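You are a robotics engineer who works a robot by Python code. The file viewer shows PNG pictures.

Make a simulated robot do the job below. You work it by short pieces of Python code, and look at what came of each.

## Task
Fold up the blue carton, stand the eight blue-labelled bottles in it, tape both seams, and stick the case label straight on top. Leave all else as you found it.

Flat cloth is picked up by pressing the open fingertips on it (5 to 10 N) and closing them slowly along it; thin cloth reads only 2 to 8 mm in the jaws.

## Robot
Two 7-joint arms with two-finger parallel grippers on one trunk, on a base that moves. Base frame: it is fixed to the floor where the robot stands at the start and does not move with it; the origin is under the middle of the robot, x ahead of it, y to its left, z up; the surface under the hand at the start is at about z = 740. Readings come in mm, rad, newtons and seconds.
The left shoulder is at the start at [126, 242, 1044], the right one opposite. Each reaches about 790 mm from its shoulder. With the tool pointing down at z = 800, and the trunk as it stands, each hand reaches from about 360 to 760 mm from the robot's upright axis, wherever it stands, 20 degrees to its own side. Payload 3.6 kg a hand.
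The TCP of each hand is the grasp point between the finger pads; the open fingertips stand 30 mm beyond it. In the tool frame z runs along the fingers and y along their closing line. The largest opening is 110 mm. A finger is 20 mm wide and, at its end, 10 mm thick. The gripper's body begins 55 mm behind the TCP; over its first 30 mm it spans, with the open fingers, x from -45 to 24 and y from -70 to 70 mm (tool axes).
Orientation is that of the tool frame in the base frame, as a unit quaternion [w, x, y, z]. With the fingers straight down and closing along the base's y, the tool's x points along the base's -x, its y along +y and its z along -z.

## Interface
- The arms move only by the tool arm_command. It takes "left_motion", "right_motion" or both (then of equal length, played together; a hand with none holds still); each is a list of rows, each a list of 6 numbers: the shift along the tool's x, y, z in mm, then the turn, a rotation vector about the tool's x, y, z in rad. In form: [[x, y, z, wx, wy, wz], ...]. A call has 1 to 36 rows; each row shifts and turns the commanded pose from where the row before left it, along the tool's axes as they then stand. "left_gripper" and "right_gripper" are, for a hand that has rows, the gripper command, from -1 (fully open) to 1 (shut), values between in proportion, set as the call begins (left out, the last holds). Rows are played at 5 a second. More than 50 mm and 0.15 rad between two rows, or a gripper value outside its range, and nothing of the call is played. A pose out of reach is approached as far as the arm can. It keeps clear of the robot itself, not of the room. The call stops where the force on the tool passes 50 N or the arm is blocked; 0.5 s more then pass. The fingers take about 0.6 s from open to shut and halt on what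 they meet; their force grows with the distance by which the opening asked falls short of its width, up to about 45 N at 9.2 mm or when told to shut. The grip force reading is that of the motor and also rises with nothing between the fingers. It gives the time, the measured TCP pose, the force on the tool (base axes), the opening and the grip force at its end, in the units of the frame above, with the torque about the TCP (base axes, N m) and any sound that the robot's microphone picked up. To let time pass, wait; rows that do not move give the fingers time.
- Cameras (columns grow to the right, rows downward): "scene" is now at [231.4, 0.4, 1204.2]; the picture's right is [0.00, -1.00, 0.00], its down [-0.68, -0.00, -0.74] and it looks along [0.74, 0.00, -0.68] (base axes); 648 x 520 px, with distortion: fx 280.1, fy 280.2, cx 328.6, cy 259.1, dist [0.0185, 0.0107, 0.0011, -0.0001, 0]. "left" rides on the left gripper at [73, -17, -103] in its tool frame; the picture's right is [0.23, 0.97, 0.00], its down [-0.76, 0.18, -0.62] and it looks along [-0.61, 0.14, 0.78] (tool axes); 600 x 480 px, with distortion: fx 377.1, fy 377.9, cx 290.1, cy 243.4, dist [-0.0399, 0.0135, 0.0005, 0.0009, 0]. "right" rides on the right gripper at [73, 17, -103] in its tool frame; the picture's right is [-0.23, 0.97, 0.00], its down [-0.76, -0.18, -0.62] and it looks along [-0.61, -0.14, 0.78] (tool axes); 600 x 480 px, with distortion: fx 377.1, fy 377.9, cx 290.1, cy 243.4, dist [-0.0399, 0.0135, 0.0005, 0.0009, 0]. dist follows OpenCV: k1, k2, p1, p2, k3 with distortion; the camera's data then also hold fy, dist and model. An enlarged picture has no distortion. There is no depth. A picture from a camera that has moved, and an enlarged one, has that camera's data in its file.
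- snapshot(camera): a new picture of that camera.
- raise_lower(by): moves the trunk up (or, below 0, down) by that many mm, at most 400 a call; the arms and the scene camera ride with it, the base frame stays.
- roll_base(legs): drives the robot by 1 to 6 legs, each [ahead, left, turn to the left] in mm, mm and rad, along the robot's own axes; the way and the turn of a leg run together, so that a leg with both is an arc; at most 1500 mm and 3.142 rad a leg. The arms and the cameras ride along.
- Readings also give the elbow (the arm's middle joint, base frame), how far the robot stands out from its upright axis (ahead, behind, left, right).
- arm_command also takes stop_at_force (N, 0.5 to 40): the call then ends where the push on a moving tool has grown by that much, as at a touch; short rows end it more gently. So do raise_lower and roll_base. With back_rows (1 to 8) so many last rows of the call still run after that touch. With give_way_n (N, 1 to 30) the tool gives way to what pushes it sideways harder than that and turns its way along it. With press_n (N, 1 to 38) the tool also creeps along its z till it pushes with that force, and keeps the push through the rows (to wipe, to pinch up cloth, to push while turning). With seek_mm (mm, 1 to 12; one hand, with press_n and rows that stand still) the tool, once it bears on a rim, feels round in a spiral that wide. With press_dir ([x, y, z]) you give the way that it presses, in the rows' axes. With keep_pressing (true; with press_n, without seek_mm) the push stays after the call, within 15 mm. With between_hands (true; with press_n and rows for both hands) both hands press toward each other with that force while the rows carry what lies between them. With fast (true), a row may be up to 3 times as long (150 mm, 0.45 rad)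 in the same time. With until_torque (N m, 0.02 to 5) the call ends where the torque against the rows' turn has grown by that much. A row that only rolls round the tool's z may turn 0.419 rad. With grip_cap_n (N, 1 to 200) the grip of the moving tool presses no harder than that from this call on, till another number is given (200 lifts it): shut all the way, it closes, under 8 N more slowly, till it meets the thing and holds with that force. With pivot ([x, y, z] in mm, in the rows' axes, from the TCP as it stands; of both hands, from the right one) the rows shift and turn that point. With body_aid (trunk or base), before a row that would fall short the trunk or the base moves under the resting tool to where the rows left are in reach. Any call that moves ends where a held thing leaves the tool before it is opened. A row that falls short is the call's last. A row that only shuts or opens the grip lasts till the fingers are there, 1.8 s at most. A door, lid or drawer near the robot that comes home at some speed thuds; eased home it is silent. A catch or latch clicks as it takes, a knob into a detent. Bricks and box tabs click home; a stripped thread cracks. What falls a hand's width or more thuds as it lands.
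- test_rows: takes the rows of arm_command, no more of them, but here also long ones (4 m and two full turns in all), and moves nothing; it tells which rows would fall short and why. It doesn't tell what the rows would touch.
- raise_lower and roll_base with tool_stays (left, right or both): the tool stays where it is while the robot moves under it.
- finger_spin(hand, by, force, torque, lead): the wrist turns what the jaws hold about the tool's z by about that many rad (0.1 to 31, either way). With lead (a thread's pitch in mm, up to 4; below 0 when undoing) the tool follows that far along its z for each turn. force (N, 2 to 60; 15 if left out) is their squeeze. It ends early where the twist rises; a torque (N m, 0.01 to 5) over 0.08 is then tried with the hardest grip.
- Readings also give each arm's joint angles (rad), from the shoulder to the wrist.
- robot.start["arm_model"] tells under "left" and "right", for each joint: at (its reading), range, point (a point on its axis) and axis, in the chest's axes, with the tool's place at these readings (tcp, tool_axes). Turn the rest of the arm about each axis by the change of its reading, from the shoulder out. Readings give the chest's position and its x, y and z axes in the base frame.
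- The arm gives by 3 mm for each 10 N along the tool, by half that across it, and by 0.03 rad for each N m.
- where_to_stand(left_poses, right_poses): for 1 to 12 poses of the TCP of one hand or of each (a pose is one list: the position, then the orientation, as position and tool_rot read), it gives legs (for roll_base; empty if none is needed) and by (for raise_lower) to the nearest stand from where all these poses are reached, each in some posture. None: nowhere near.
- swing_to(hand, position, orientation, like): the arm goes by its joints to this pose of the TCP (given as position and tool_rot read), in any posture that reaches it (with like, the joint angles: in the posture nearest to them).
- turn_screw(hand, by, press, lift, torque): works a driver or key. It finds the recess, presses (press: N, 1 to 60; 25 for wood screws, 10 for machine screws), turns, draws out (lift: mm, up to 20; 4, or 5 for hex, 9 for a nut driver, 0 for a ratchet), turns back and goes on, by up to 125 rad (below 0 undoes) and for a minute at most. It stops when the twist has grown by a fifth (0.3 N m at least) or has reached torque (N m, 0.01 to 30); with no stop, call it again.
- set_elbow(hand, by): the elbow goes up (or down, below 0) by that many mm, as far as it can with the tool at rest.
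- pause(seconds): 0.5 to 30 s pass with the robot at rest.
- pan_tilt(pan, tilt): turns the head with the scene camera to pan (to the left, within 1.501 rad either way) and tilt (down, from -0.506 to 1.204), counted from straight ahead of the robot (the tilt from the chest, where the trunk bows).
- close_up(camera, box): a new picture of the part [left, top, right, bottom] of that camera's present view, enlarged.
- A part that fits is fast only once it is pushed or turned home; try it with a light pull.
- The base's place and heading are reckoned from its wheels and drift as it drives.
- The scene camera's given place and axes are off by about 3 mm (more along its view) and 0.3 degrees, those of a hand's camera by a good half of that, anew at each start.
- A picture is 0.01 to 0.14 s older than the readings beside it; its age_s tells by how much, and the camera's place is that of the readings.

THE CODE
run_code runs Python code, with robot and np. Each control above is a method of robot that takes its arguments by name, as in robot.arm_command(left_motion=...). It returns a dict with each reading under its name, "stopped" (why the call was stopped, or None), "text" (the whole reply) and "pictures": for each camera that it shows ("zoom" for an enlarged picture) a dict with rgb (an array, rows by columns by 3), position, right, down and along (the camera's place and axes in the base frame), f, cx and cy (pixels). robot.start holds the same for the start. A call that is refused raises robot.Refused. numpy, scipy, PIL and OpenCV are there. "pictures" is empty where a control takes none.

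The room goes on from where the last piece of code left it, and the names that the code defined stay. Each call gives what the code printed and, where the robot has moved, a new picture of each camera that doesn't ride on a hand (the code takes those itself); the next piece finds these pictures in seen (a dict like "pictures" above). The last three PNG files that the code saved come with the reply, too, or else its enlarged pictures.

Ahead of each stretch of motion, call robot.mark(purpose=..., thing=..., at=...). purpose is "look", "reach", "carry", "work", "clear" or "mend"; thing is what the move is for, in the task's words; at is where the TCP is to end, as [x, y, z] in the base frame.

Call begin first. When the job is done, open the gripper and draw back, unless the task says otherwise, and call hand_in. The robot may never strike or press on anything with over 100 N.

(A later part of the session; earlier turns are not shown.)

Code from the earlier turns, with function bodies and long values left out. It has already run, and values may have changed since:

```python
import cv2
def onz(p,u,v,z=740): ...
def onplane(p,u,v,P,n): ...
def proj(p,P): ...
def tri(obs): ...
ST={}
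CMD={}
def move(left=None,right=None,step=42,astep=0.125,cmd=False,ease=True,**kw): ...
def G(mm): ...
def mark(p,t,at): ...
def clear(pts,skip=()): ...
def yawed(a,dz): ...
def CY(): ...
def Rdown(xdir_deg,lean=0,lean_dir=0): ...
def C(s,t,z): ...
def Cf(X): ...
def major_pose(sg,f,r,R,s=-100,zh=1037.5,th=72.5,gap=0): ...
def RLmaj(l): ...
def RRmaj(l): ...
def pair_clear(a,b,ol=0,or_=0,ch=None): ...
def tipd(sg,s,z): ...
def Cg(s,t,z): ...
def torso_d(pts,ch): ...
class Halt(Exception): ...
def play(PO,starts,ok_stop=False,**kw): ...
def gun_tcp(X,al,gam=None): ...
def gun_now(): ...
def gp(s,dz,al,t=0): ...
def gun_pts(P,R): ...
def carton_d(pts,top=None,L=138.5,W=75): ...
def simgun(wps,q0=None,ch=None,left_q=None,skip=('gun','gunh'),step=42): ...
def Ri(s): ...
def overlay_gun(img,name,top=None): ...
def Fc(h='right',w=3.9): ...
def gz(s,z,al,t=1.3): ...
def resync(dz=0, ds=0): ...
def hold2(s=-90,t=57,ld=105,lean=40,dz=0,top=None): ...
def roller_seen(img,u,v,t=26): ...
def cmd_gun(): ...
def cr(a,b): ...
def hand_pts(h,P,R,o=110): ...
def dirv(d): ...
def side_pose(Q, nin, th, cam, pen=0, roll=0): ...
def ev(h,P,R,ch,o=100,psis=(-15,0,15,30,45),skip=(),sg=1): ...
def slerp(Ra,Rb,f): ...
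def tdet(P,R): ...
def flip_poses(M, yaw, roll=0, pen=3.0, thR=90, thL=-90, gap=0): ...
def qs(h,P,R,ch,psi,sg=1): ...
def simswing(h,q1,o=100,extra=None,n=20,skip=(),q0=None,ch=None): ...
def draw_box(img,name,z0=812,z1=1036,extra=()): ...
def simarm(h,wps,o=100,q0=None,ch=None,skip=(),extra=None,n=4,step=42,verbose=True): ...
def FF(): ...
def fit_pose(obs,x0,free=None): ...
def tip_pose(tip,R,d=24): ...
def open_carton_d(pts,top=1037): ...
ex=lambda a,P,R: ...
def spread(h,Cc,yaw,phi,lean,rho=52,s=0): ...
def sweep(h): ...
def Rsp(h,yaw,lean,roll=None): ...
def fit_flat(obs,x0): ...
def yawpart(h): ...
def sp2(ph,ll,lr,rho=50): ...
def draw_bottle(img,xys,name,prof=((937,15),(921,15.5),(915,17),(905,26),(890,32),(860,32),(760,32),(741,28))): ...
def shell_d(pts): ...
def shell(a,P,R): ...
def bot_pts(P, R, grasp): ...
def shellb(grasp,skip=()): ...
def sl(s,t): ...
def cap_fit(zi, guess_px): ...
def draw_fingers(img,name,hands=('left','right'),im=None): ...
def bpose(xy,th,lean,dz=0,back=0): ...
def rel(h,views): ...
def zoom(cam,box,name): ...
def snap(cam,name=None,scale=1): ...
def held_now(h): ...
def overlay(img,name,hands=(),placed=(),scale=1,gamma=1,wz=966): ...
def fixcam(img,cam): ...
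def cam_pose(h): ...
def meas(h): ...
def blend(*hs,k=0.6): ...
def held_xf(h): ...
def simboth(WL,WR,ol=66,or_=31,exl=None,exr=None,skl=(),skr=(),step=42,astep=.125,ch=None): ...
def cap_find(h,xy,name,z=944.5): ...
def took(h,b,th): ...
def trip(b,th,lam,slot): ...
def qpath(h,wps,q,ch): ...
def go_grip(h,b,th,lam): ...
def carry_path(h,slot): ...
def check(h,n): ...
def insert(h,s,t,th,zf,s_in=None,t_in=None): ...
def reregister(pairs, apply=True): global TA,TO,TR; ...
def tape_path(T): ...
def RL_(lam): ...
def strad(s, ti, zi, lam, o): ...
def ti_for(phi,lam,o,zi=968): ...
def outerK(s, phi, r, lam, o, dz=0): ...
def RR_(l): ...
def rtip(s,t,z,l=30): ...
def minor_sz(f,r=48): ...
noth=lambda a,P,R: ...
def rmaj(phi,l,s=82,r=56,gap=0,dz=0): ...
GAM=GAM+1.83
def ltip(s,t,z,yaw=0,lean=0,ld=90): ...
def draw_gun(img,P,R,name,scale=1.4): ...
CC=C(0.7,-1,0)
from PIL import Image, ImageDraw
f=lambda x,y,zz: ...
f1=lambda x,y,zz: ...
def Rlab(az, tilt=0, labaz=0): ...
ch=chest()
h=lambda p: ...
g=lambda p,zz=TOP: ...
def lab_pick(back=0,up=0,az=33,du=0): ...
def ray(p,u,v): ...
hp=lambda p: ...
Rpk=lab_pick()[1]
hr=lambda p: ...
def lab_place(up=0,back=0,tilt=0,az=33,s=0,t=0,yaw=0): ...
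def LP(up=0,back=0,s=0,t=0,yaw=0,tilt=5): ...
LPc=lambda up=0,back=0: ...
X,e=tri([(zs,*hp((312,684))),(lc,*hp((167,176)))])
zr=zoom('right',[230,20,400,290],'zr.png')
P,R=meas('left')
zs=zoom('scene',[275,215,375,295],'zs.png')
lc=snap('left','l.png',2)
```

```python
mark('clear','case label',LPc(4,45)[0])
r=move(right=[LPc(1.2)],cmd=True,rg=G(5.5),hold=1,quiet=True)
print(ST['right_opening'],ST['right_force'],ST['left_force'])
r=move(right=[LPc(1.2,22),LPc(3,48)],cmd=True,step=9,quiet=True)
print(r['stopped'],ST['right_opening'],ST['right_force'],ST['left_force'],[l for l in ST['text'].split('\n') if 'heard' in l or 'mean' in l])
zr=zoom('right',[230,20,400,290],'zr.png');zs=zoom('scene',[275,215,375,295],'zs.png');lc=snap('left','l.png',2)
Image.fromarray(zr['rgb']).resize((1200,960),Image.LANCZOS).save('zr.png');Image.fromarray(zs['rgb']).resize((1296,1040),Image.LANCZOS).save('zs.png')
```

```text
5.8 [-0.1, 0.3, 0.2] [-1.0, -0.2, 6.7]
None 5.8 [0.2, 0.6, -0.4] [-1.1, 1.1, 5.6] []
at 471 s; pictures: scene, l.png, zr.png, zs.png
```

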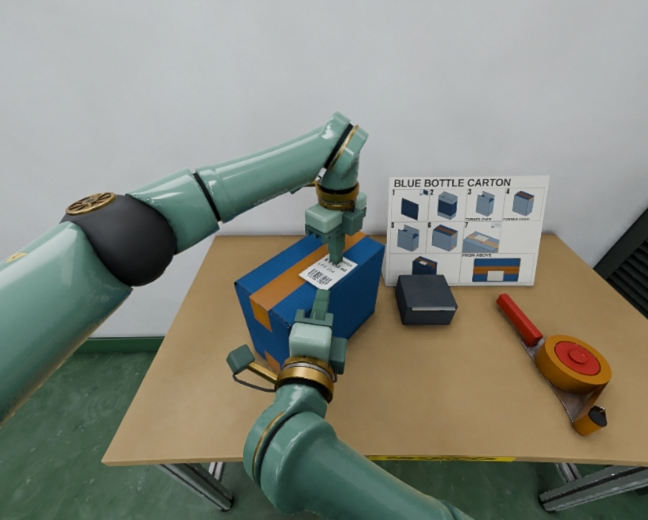

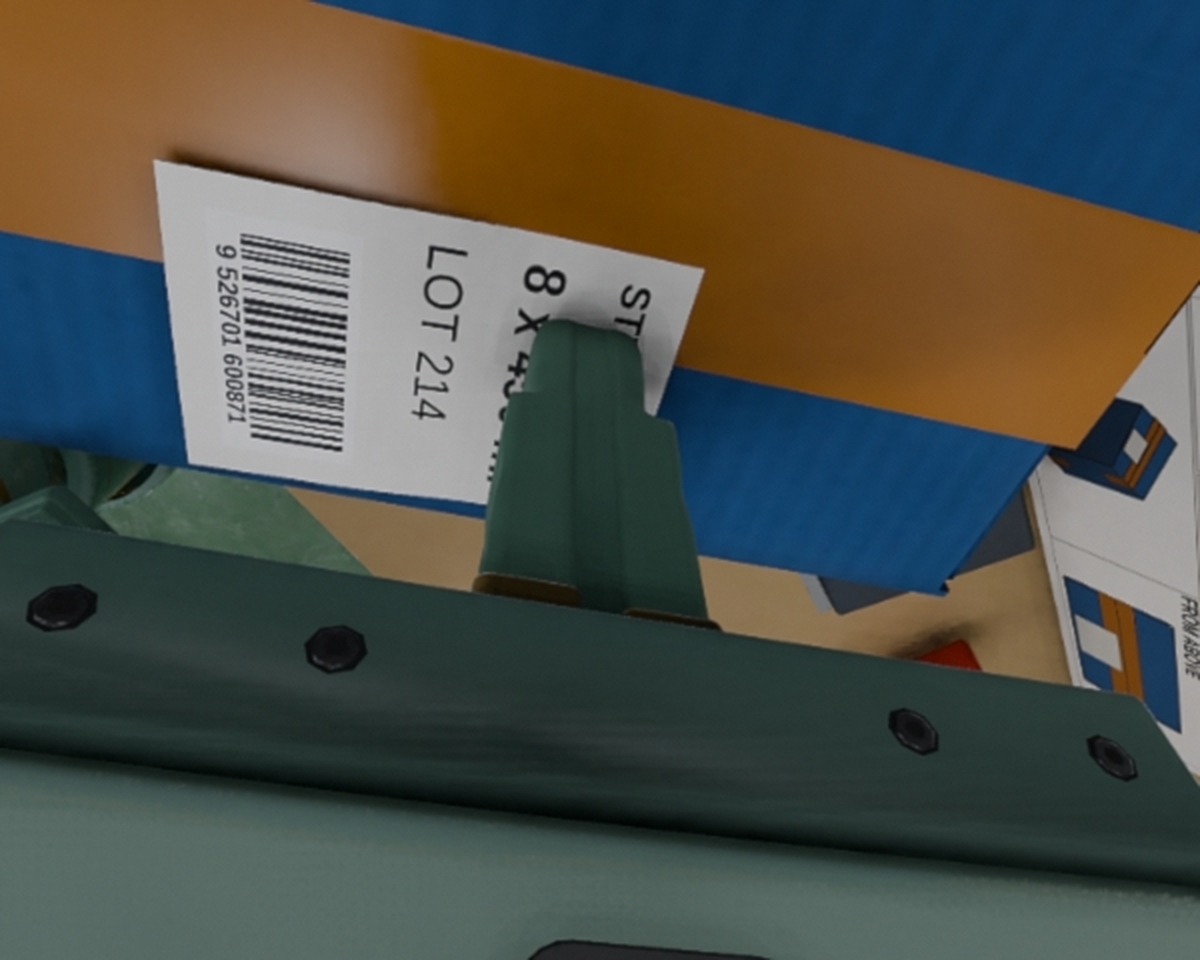

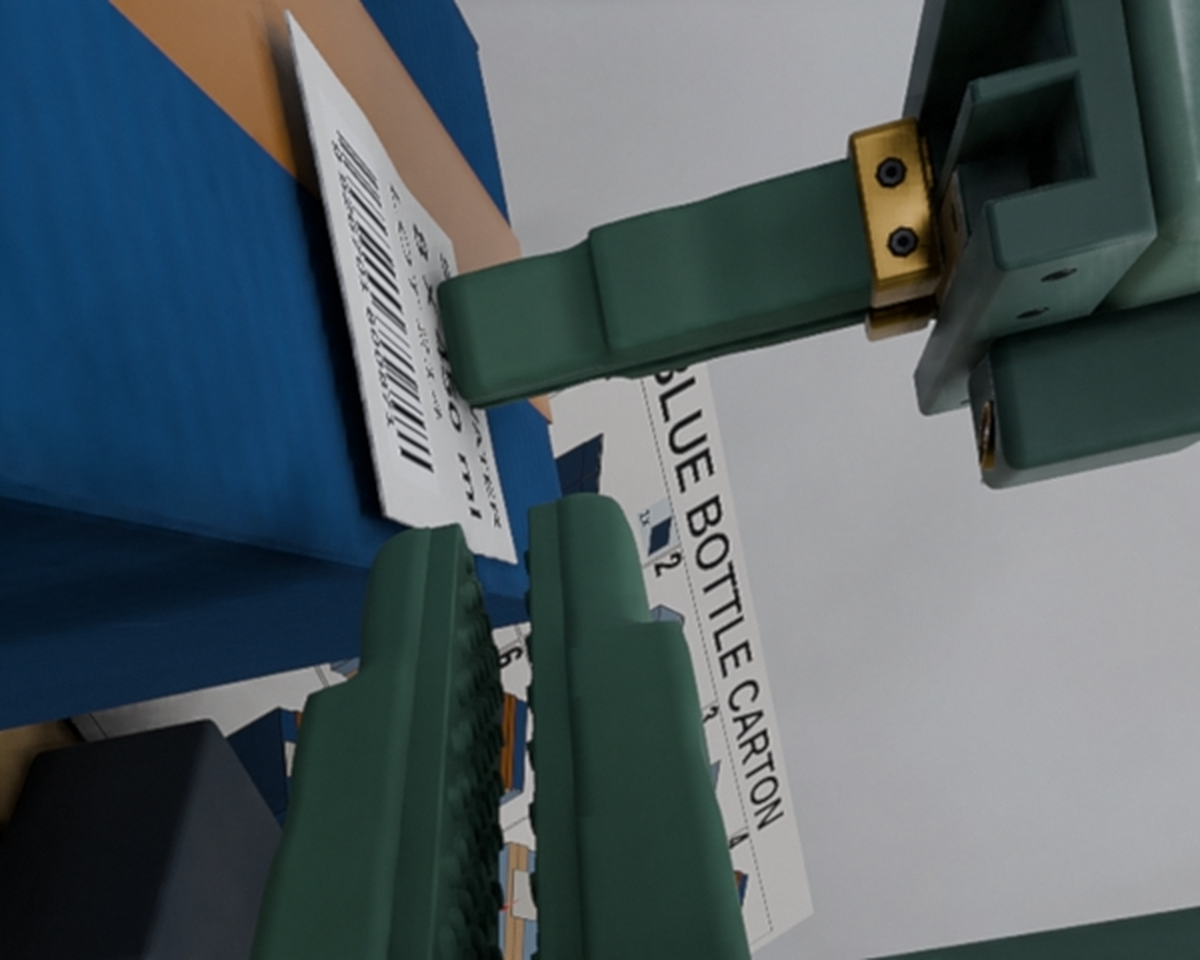

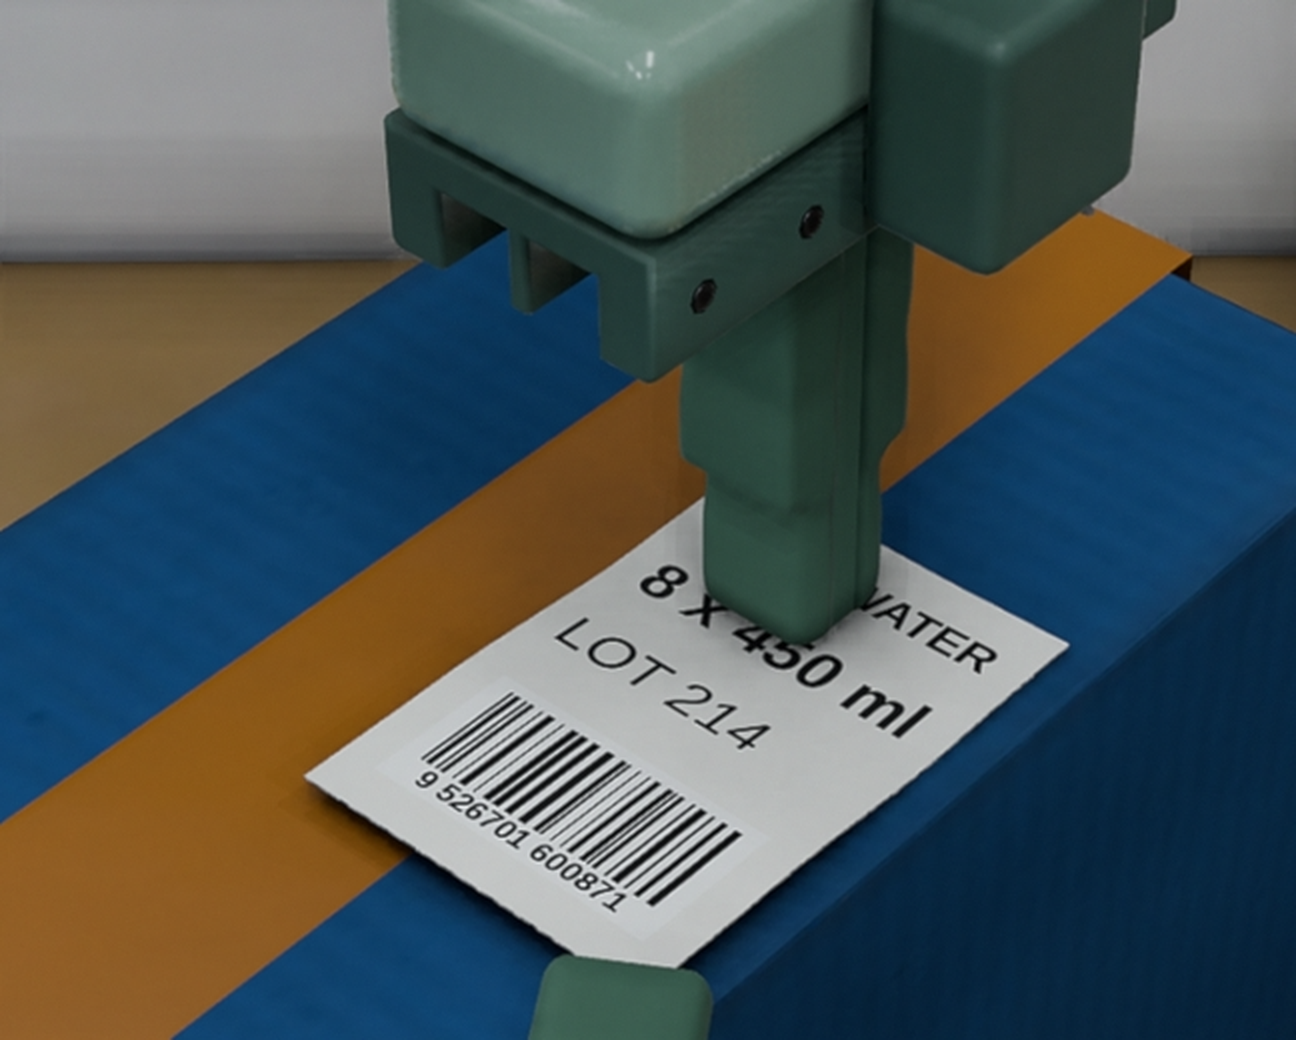

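```python
def dab(s,t,z=965.8,up=976):
    P,R=CMD['left'];c=Cf(P)
    r=move(left=[ltip(c[0],c[1],up-2,90),ltip(s,t,up+1,90),ltip(s,t,z,90)],cmd=True,step=11,quiet=True,hold=2)
    print((s,t),r['stopped'],[l for l in ST['text'].split('\n') if 'heard' in l or 'left_mean' in l])
mark('work','case label (press down)',ltip(-33,-35,966,90)[0])
dab(0,-34);dab(-33,-34)
zr=zoom('right',[230,0,400,290],'zr.png');zs=zoom('scene',[275,225,375,305],'zs.png');lc=snap('left','l.png',2)
Image.fromarray(zr['rgb']).resize((1200,960),Image.LANCZOS).save('zr.png');Image.fromarray(zs['rgb']).resize((1296,1040),Image.LANCZOS).save('zs.png')
```

```text
(0, -34) None ['left_mean force: [-0.07, 0.43, 4.85]']
(-33, -34) None ['left_mean force: [-0.64, 1.64, 6.81]']
at 474 s; pictures: scene, l.png, zr.png, zs.png
```

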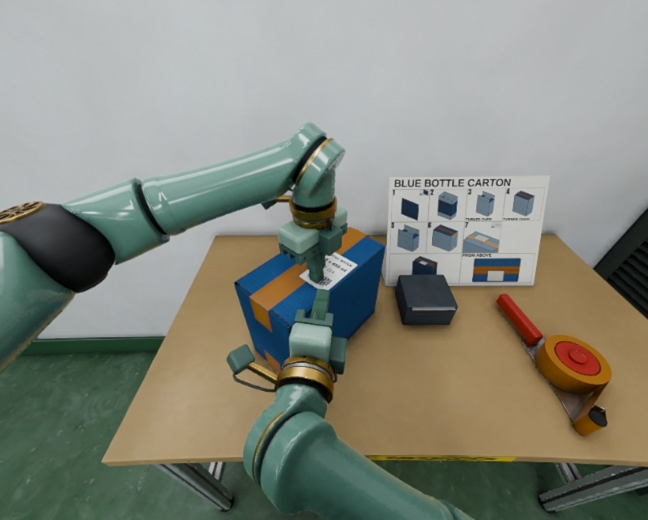

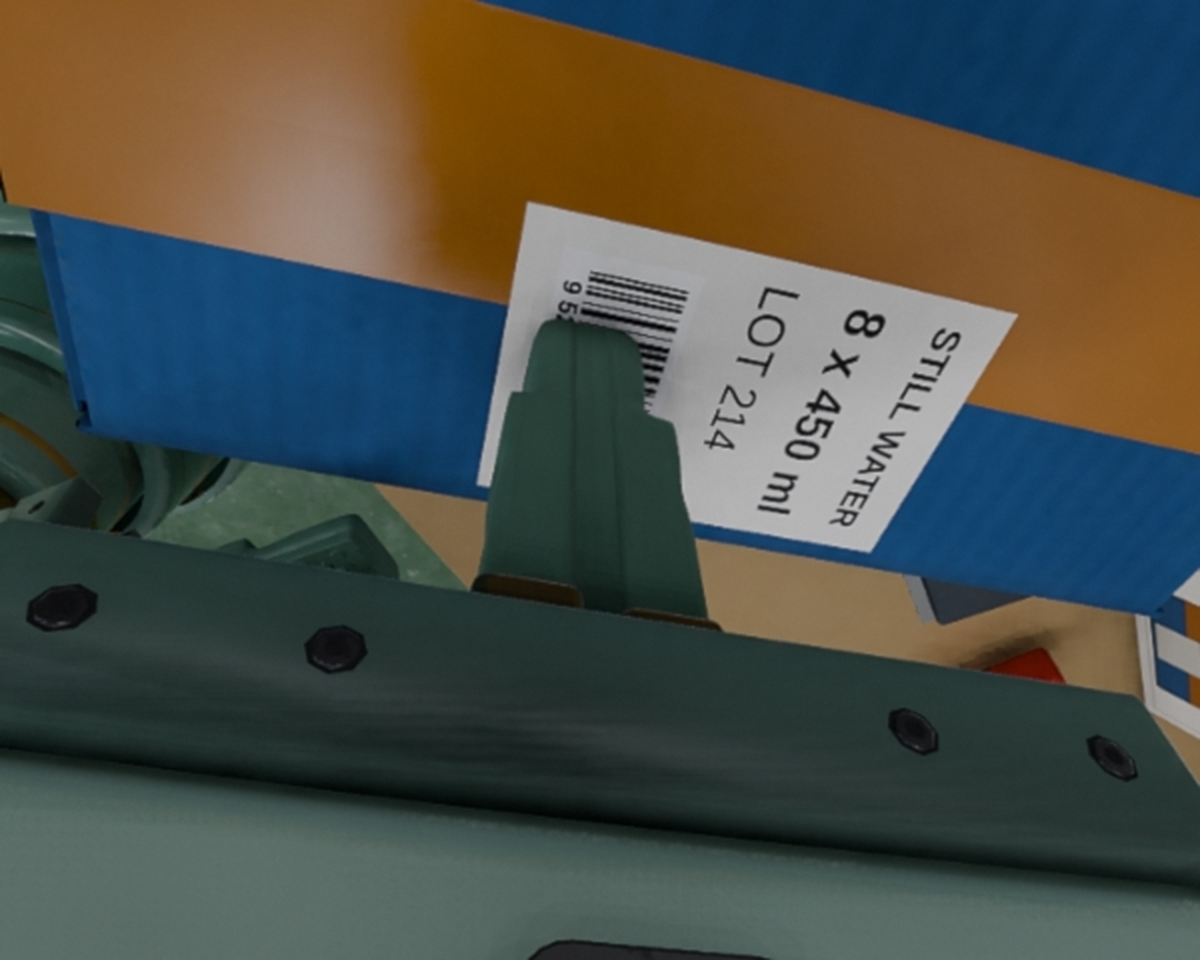

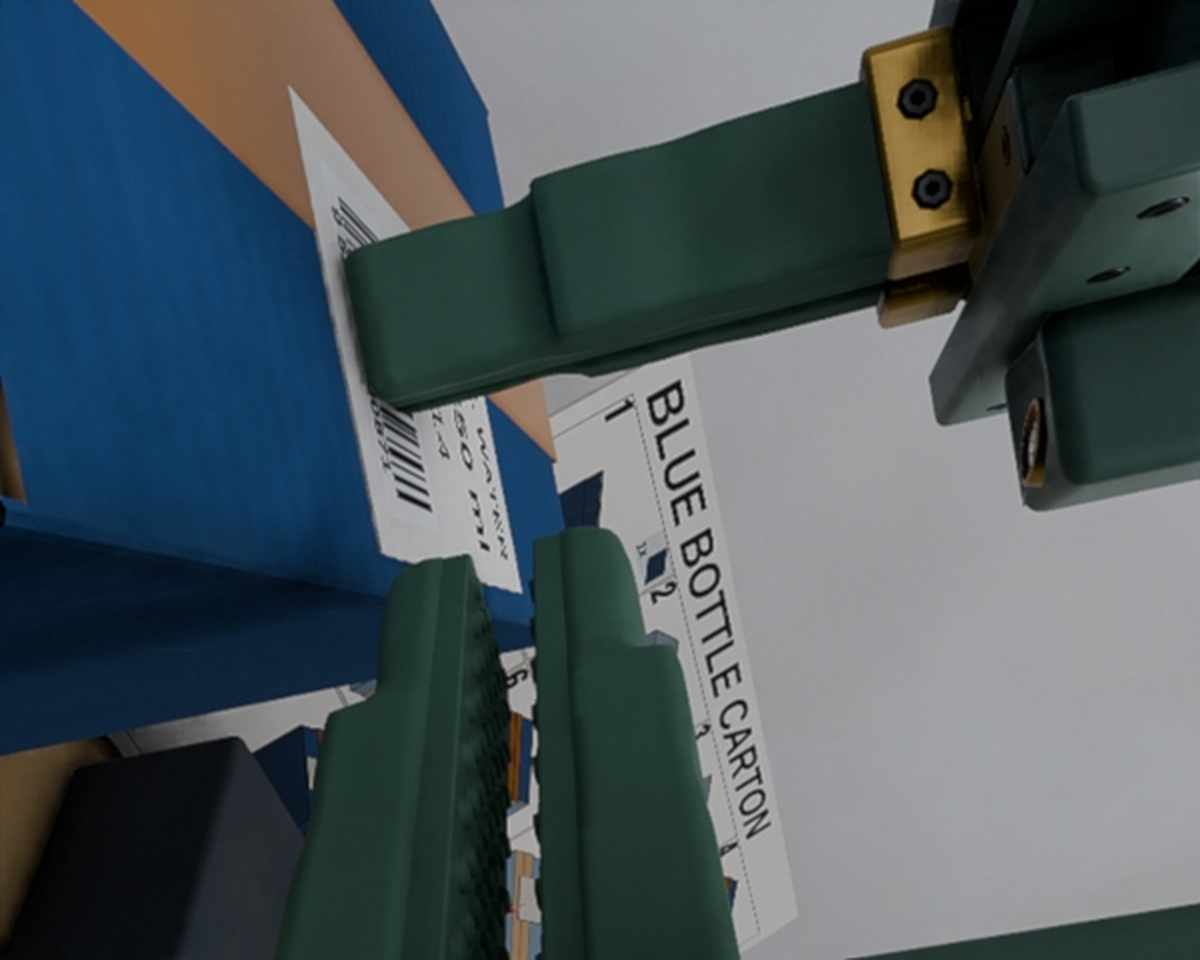

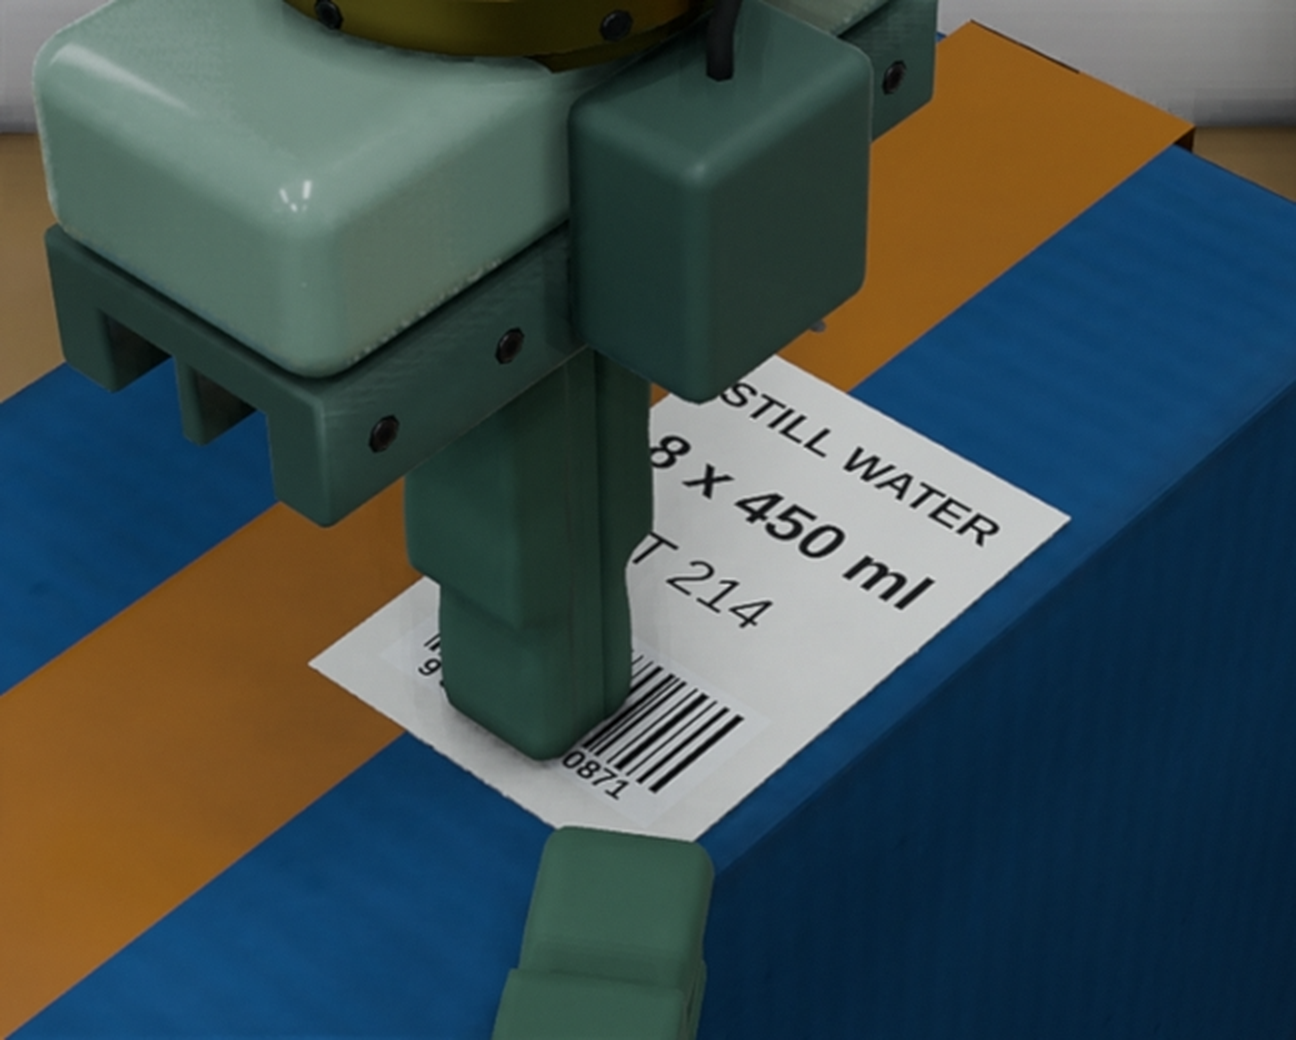

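```python
dab(0,-36,z=964.2)
zr=zoom('right',[230,0,400,290],'zr.png');lc=snap('left','l.png',2)
Image.fromarray(zr['rgb']).resize((1200,960),Image.LANCZOS).save('zr.png')
```

```text
(0, -36) None ['left_mean force: [0.76, 1.21, 5.49]']
at 476 s; pictures: scene, l.png, zr.png
```

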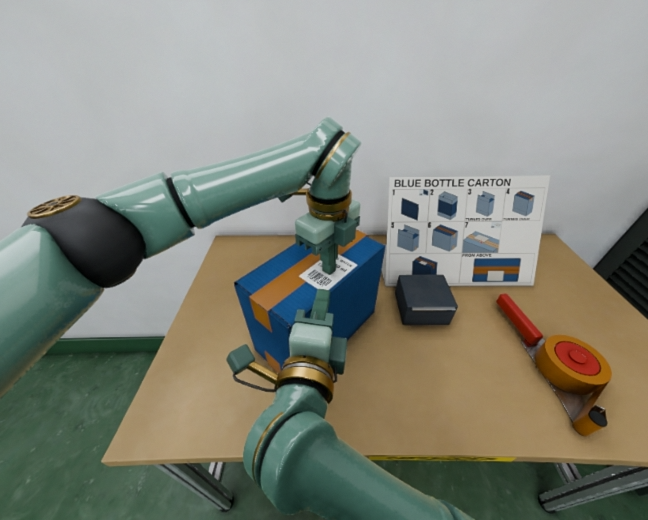

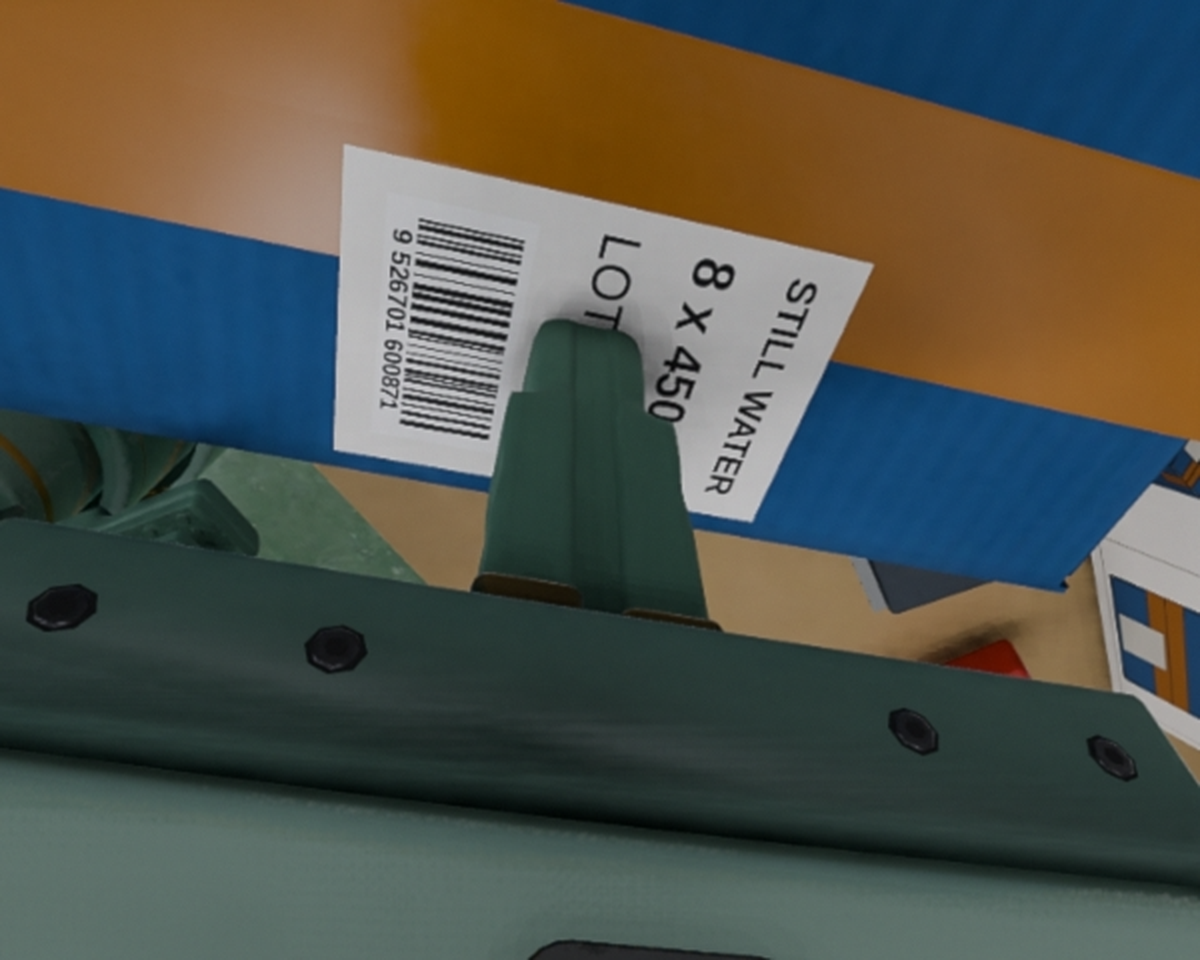

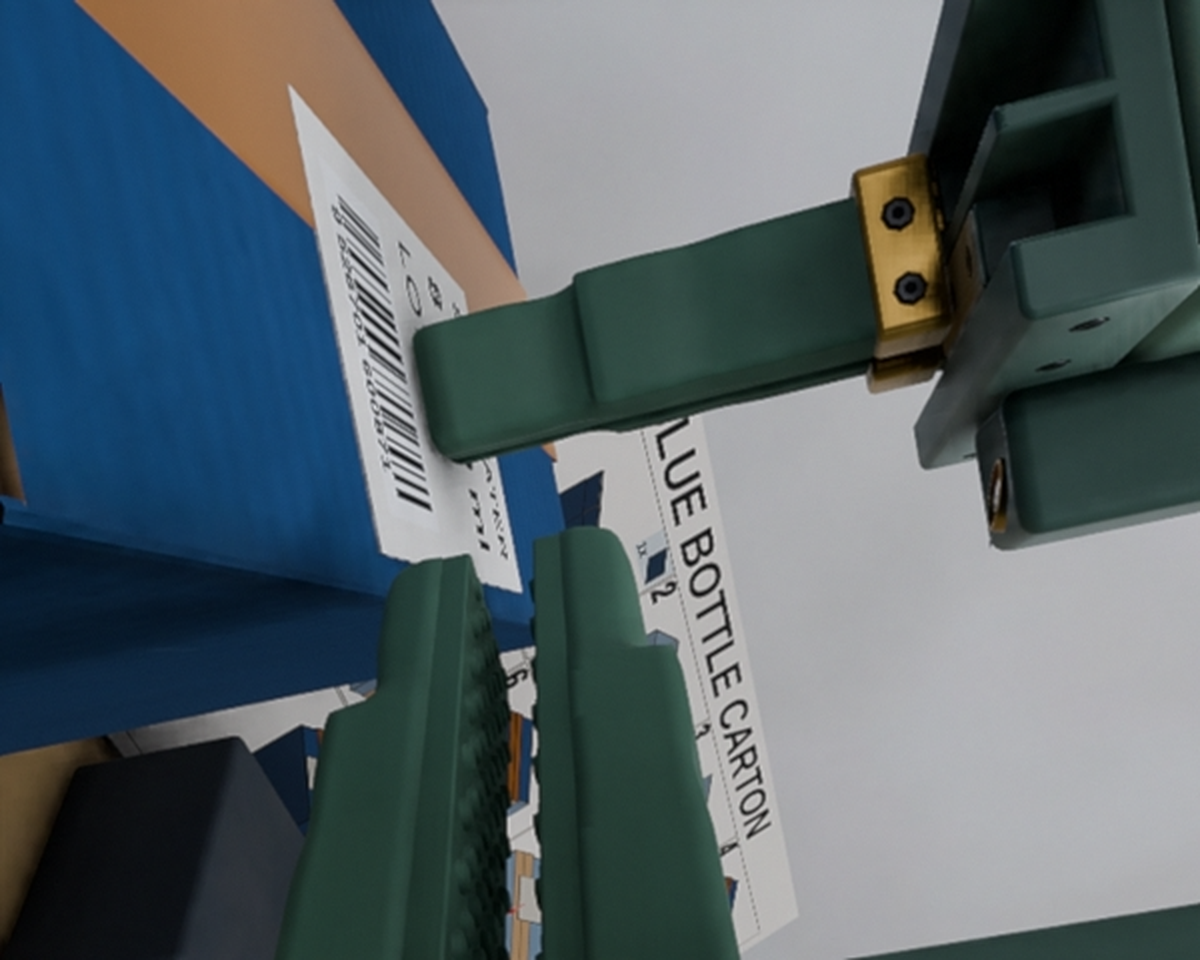

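```python
r=move(left=[ltip(0,-36,962.6,90)],cmd=True,quiet=True,hold=2)
print([l for l in ST['text'].split('\n') if 'heard' in l or 'left_mean' in l])
Pr,Rr=CMD['right']
WR1=[(Pr+[-12,-62,14],Rr)];WL1=[ltip(-3,-22,1005,90)]
RE=(np.array([130,-40,1010.]),slerp(Rr,Rpk,.35));LE=(np.array([190,490,1090.]),Rdown(GAM+90))
ex=lambda a,P,R:{'cart':carton_d(a,W=73.5),'torso':torso_d(a[:-11],ch)}
simboth(WL1+[LE],WR1+[RE],0,6,exl=ex,exr=ex)
r=move(left=WL1+[LE],right=WR1+[RE],cmd=True,test=True)
```

```text
['left_mean force: [-1.24, 3.34, 8.12]']
left rows 10 err 0 [2.2, 0.9, -1.8, 1.7, -1.9, 2.0, 1.0] [('cart', 7), ('other', 66), ('table', 236), ('disp', 247), ('label', 264)]
right rows 10 err 38 [0.3, 1.2, -0.8, 2.5, 2.1, 1.2, -0.3] [('torso', 24), ('cart', 27), ('table', 142), ('gun', 172), ('label', 186)]
right hand would fall short: row 1, 2, 3, 4, 5, 6, 7, 8, 9, 10 (row 1: the arm would meet the robot's body; short by 17.0 mm and 0.0 rad; the last pose is in reach with the trunk moved by 50.0 mm; with body_aid the robot looks for a place from which the rows are in reach)
at 477 s; pictures: scene
```

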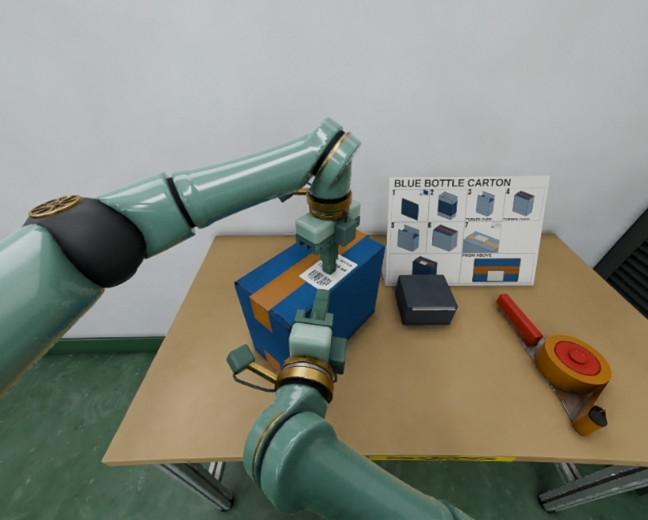

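```python
print(Pr)
WR1=[(Pr+[10,-62,8],Rr)]
RE=(np.array([185,-70,985.]),slerp(Rr,Rpk,.3))
simboth(WL1+[LE],WR1+[RE],0,6,exl=ex,exr=ex)
r=move(left=WL1+[LE],right=WR1+[RE],cmd=True,test=True)
a=hand_pts('right',*WR1[0],110);print('open clearance',carton_d(a),clear(hand_pts('right',*RE,110)))
```

```text
[124.  215.6 993.7]
left rows 10 err 0 [2.2, 0.9, -1.8, 1.7, -1.9, 2.0, 1.0] [('cart', 7), ('other', 64), ('table', 236), ('disp', 247), ('label', 265)]
right rows 10 err 0 [0.4, 1.2, -0.8, 2.3, 2.2, 1.1, -0.2] [('cart', 23), ('torso', 40), ('table', 138), ('gun', 157), ('label', 162)]
every row is in reach
open clearance 41.535272178376644 {'disp': np.float64(126.01183994779453), 'label': np.float64(113.58867379856893), 'gun': np.float64(186.12397050958924), 'gunh': np.float64(195.46182078582314), 'table': np.float64(175.88337657937927), 'wall': np.float64(471.66250367014766), 'card': np.float64(260.90885911757135)}
at 477 s; pictures: scene
```

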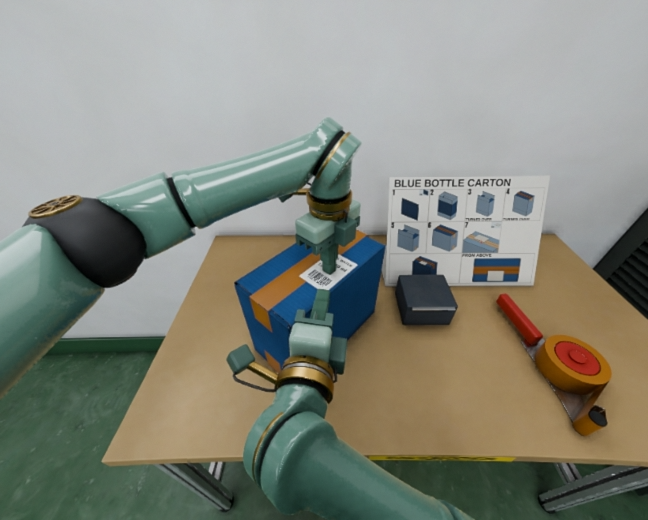

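```python
mark('clear','carton',LE[0])
WL1=[ltip(0,-35,978,90),ltip(-3,-22,1005,90)];WR1=[(Pr+[4,-24,3],Rr),(Pr+[10,-62,8],Rr)]
r=move(left=WL1,right=WR1,cmd=True,step=22,quiet=True)
r=move(left=[LE],right=[RE],cmd=True,lg=-1,rg=-1,step=36)
sc=snap('scene','s.png',2)
ZF=zoom('scene',[215,210,405,400],'zf.png');Image.fromarray(ZF['rgb']).resize((1296,1040),Image.LANCZOS).save('zf.png')
# view of the top from above, in carton axes
ZG=zoom('scene',[225,210,395,346],'zg.png')
ss=np.arange(-160,160,.25);ts=np.arange(95,-95,-.25);S_,T_=np.meshgrid(ss,ts)
PP=CC+np.stack([S_.ravel(),T_.ravel(),np.full(S_.size,969.6)],1)@CY().T
uv=proj(ZG,PP).astype(np.float32)
Image.fromarray(cv2.remap(ZG['rgb'],uv[:,0].reshape(S_.shape),uv[:,1].reshape(S_.shape),cv2.INTER_CUBIC)).save('top.png')
Image.open('zf.png').save('zf2.png');Image.open('s.png').save('s2.png')
```

```text
t 480.3 stopped: None
left p [ 189.4  490.1 1091. ] z [0.0, -0.0, -1.0] x [0.67, 0.74, 0.0] F [-1.  -0.2  1.3] M [-0.0, -0.03, -0.04] open 109.7 gf 0.0
   q [1.9, 0.91, -1.45, 1.71, -2.26, 2.28, 0.84] elbow [ -21.2  672.9 1207.6]
right p [186.3 -70.1 984.8] z [1.0, 0.08, -0.05] x [-0.08, 1.0, 0.04] F [ 0.  -0.6 -0.1] M [-0.02, 0.0, -0.03] open 109.8 gf 0.1
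   q [0.38, 1.13, -0.76, 2.32, 2.23, 1.05, -0.23] elbow [-182.5 -309.4 1025.4]
  >> left joints allow a turn about the tool's z of: [4.014, -2.443]
  >> right joints allow a turn about the tool's z of: [4.189, -2.967]
at 480 s; pictures: scene, top.png, zf2.png, s2.png
```

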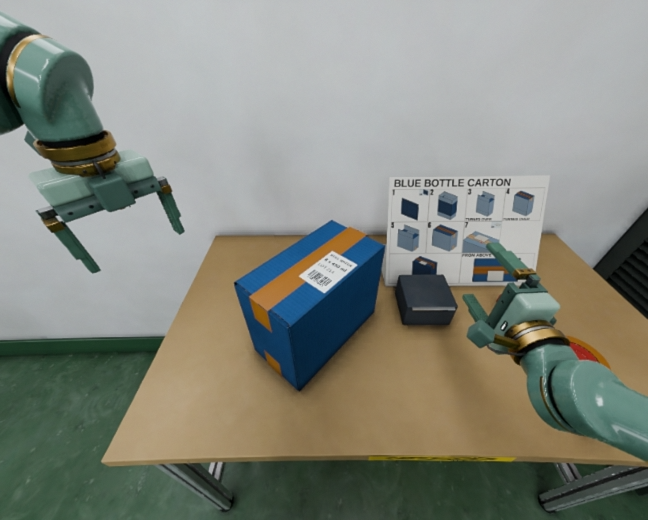

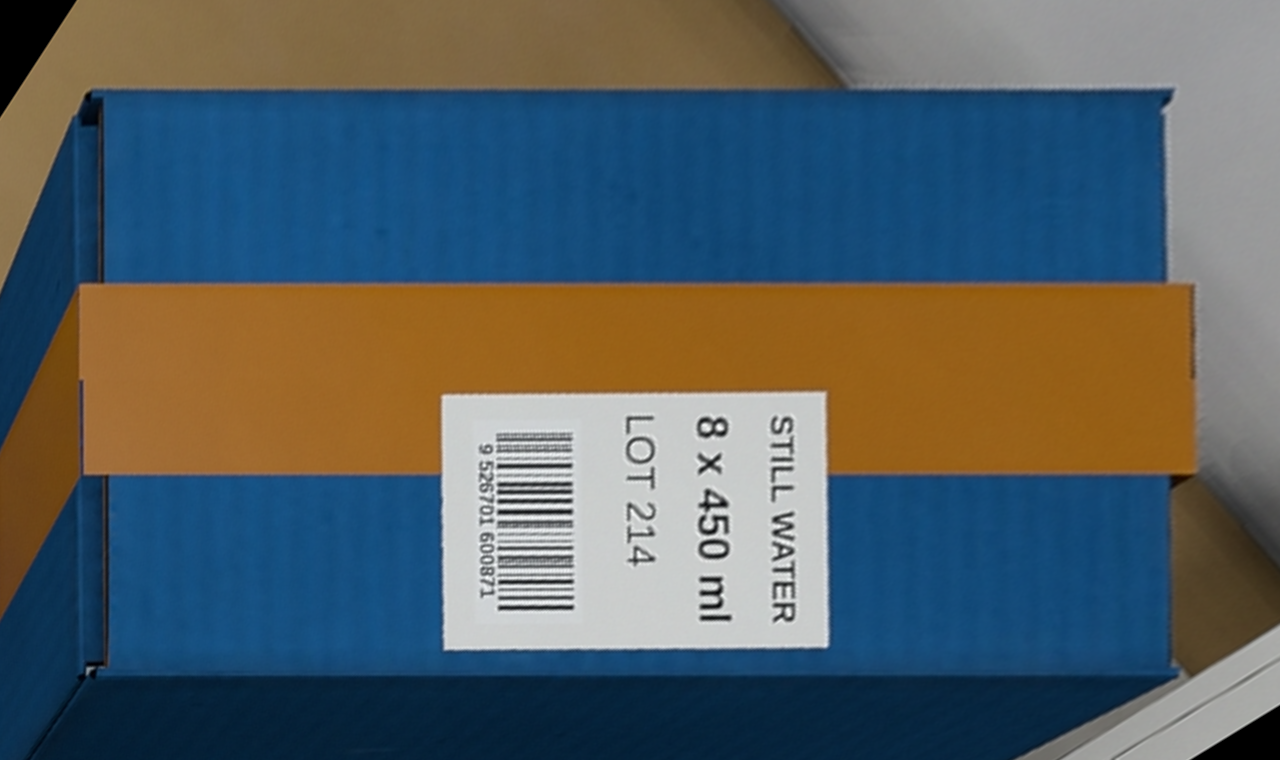

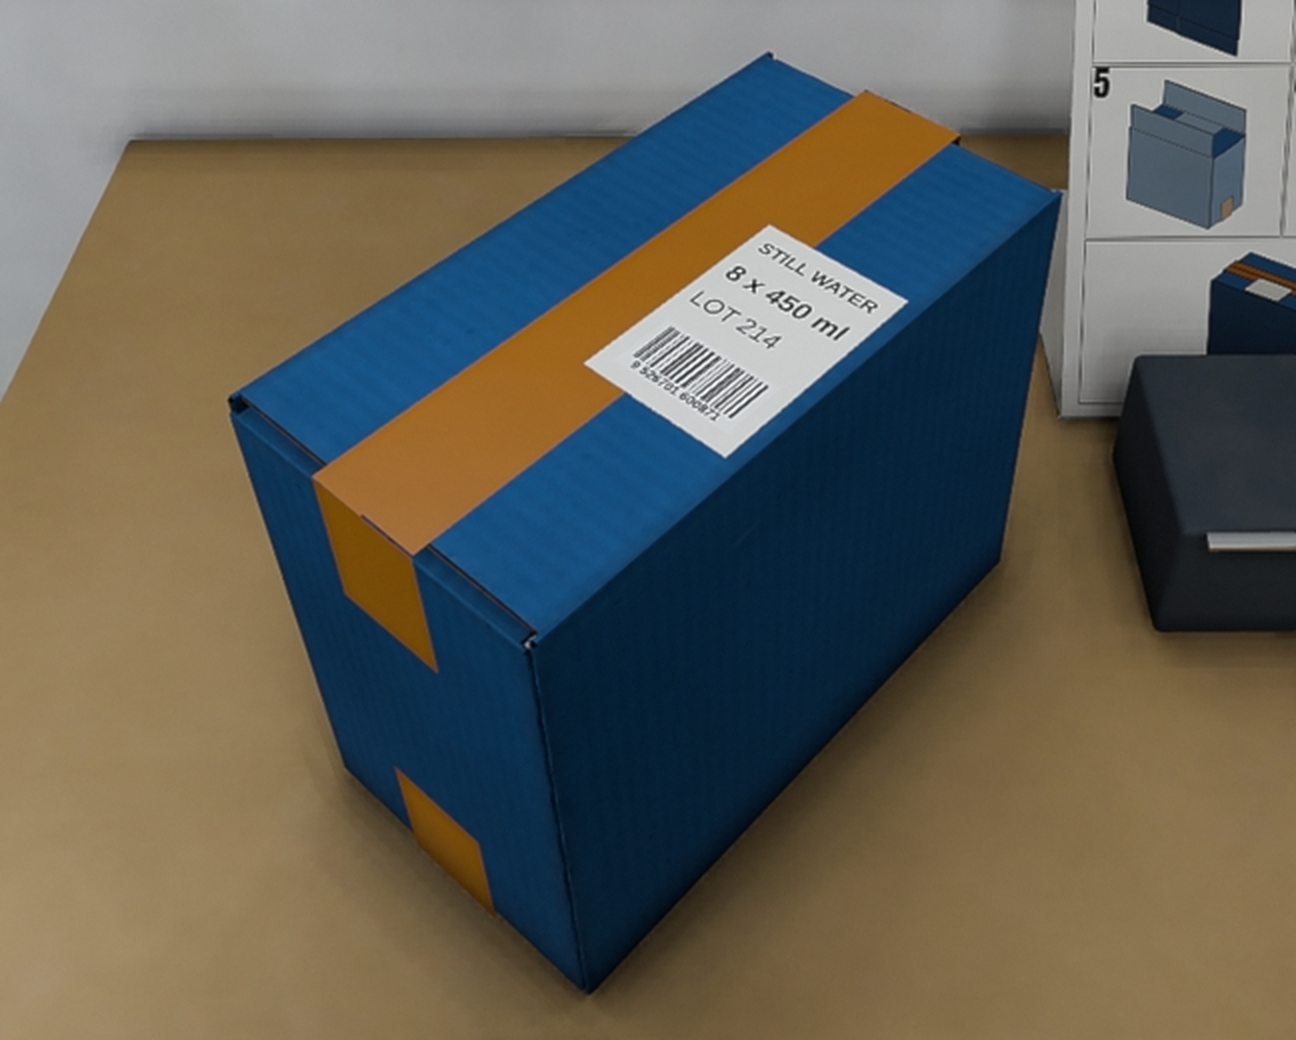

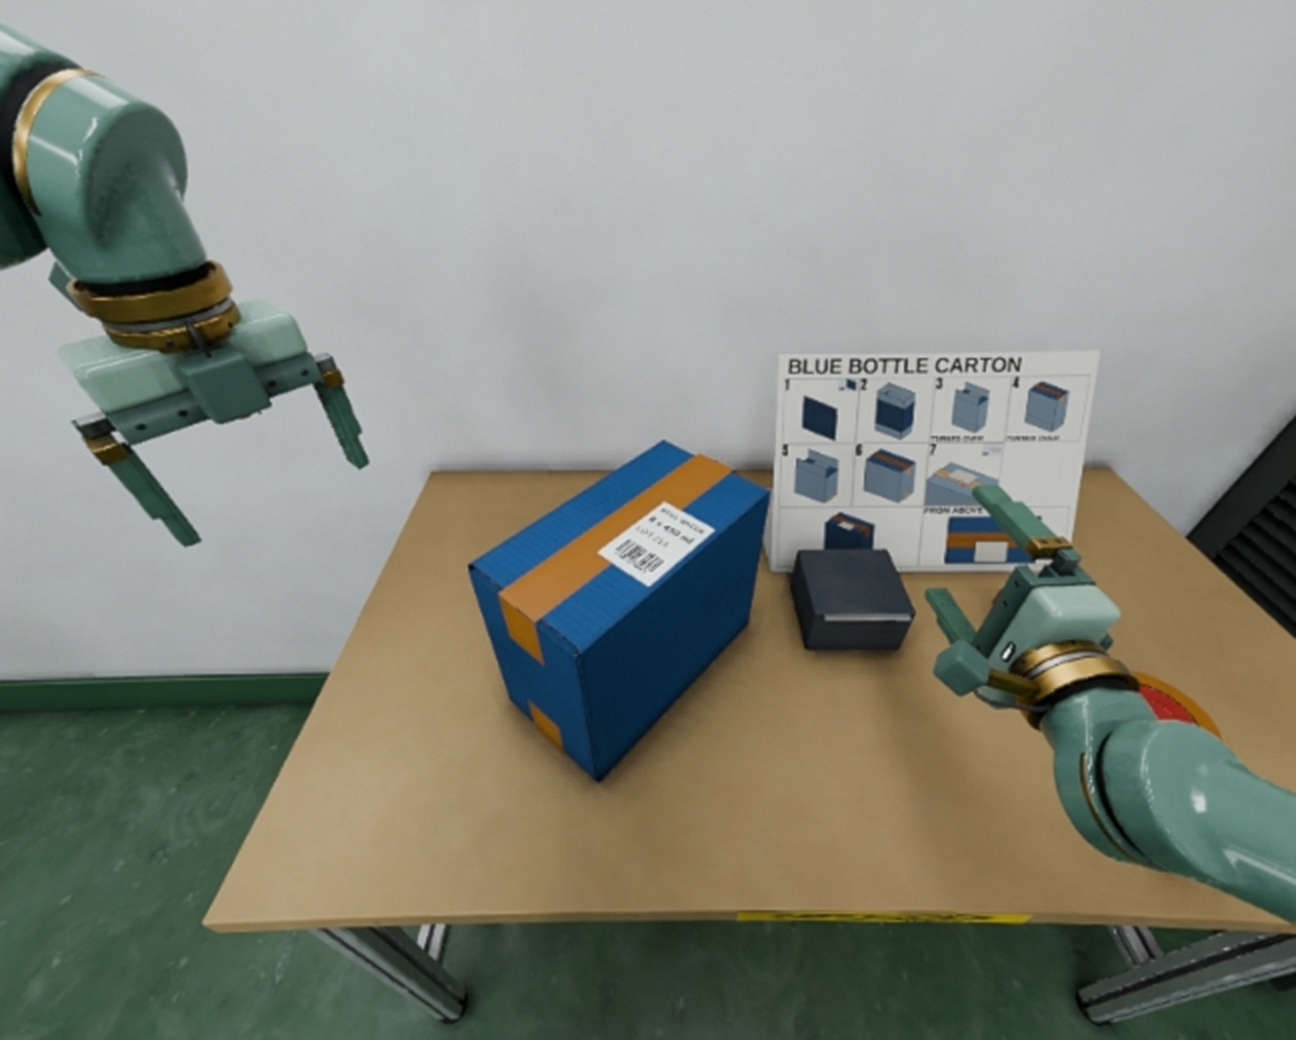

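```python
hq=lambda p:((p[0]+.5)*ZF['rgb'].shape[1]/1296-.5,(p[1]+.5)*ZF['rgb'].shape[0]/1040-.5)
for nm,p in(('top tape end L',(344,592)),('top tape end R',(437,672)),('bottom tape end L',(397,768)),('bottom tape end R',(479,843))):
    print(nm,Cf(onplane(ZF,*hq(p),C(-138.5,0,0),CY()[:,0])))
print('label angle',np.degrees(np.arctan2(394-391,827-442)),'centre s',(442+829)/2*.25-160,'t',95-(393+649)/2*.25)
```

```text
top tape end L [-138.5   28.6  904.5]
top tape end R [-138.5  -20.6  905.6]
bottom tape end L [-138.5   26.5  793.9]
bottom tape end R [-138.5  -22.   796. ]
label angle 0.446451583771593 centre s -1.125 t -35.25
at 480 s; pictures: none, as the robot has not moved
```

Request:
hand_in()

```text
Handed in.
```

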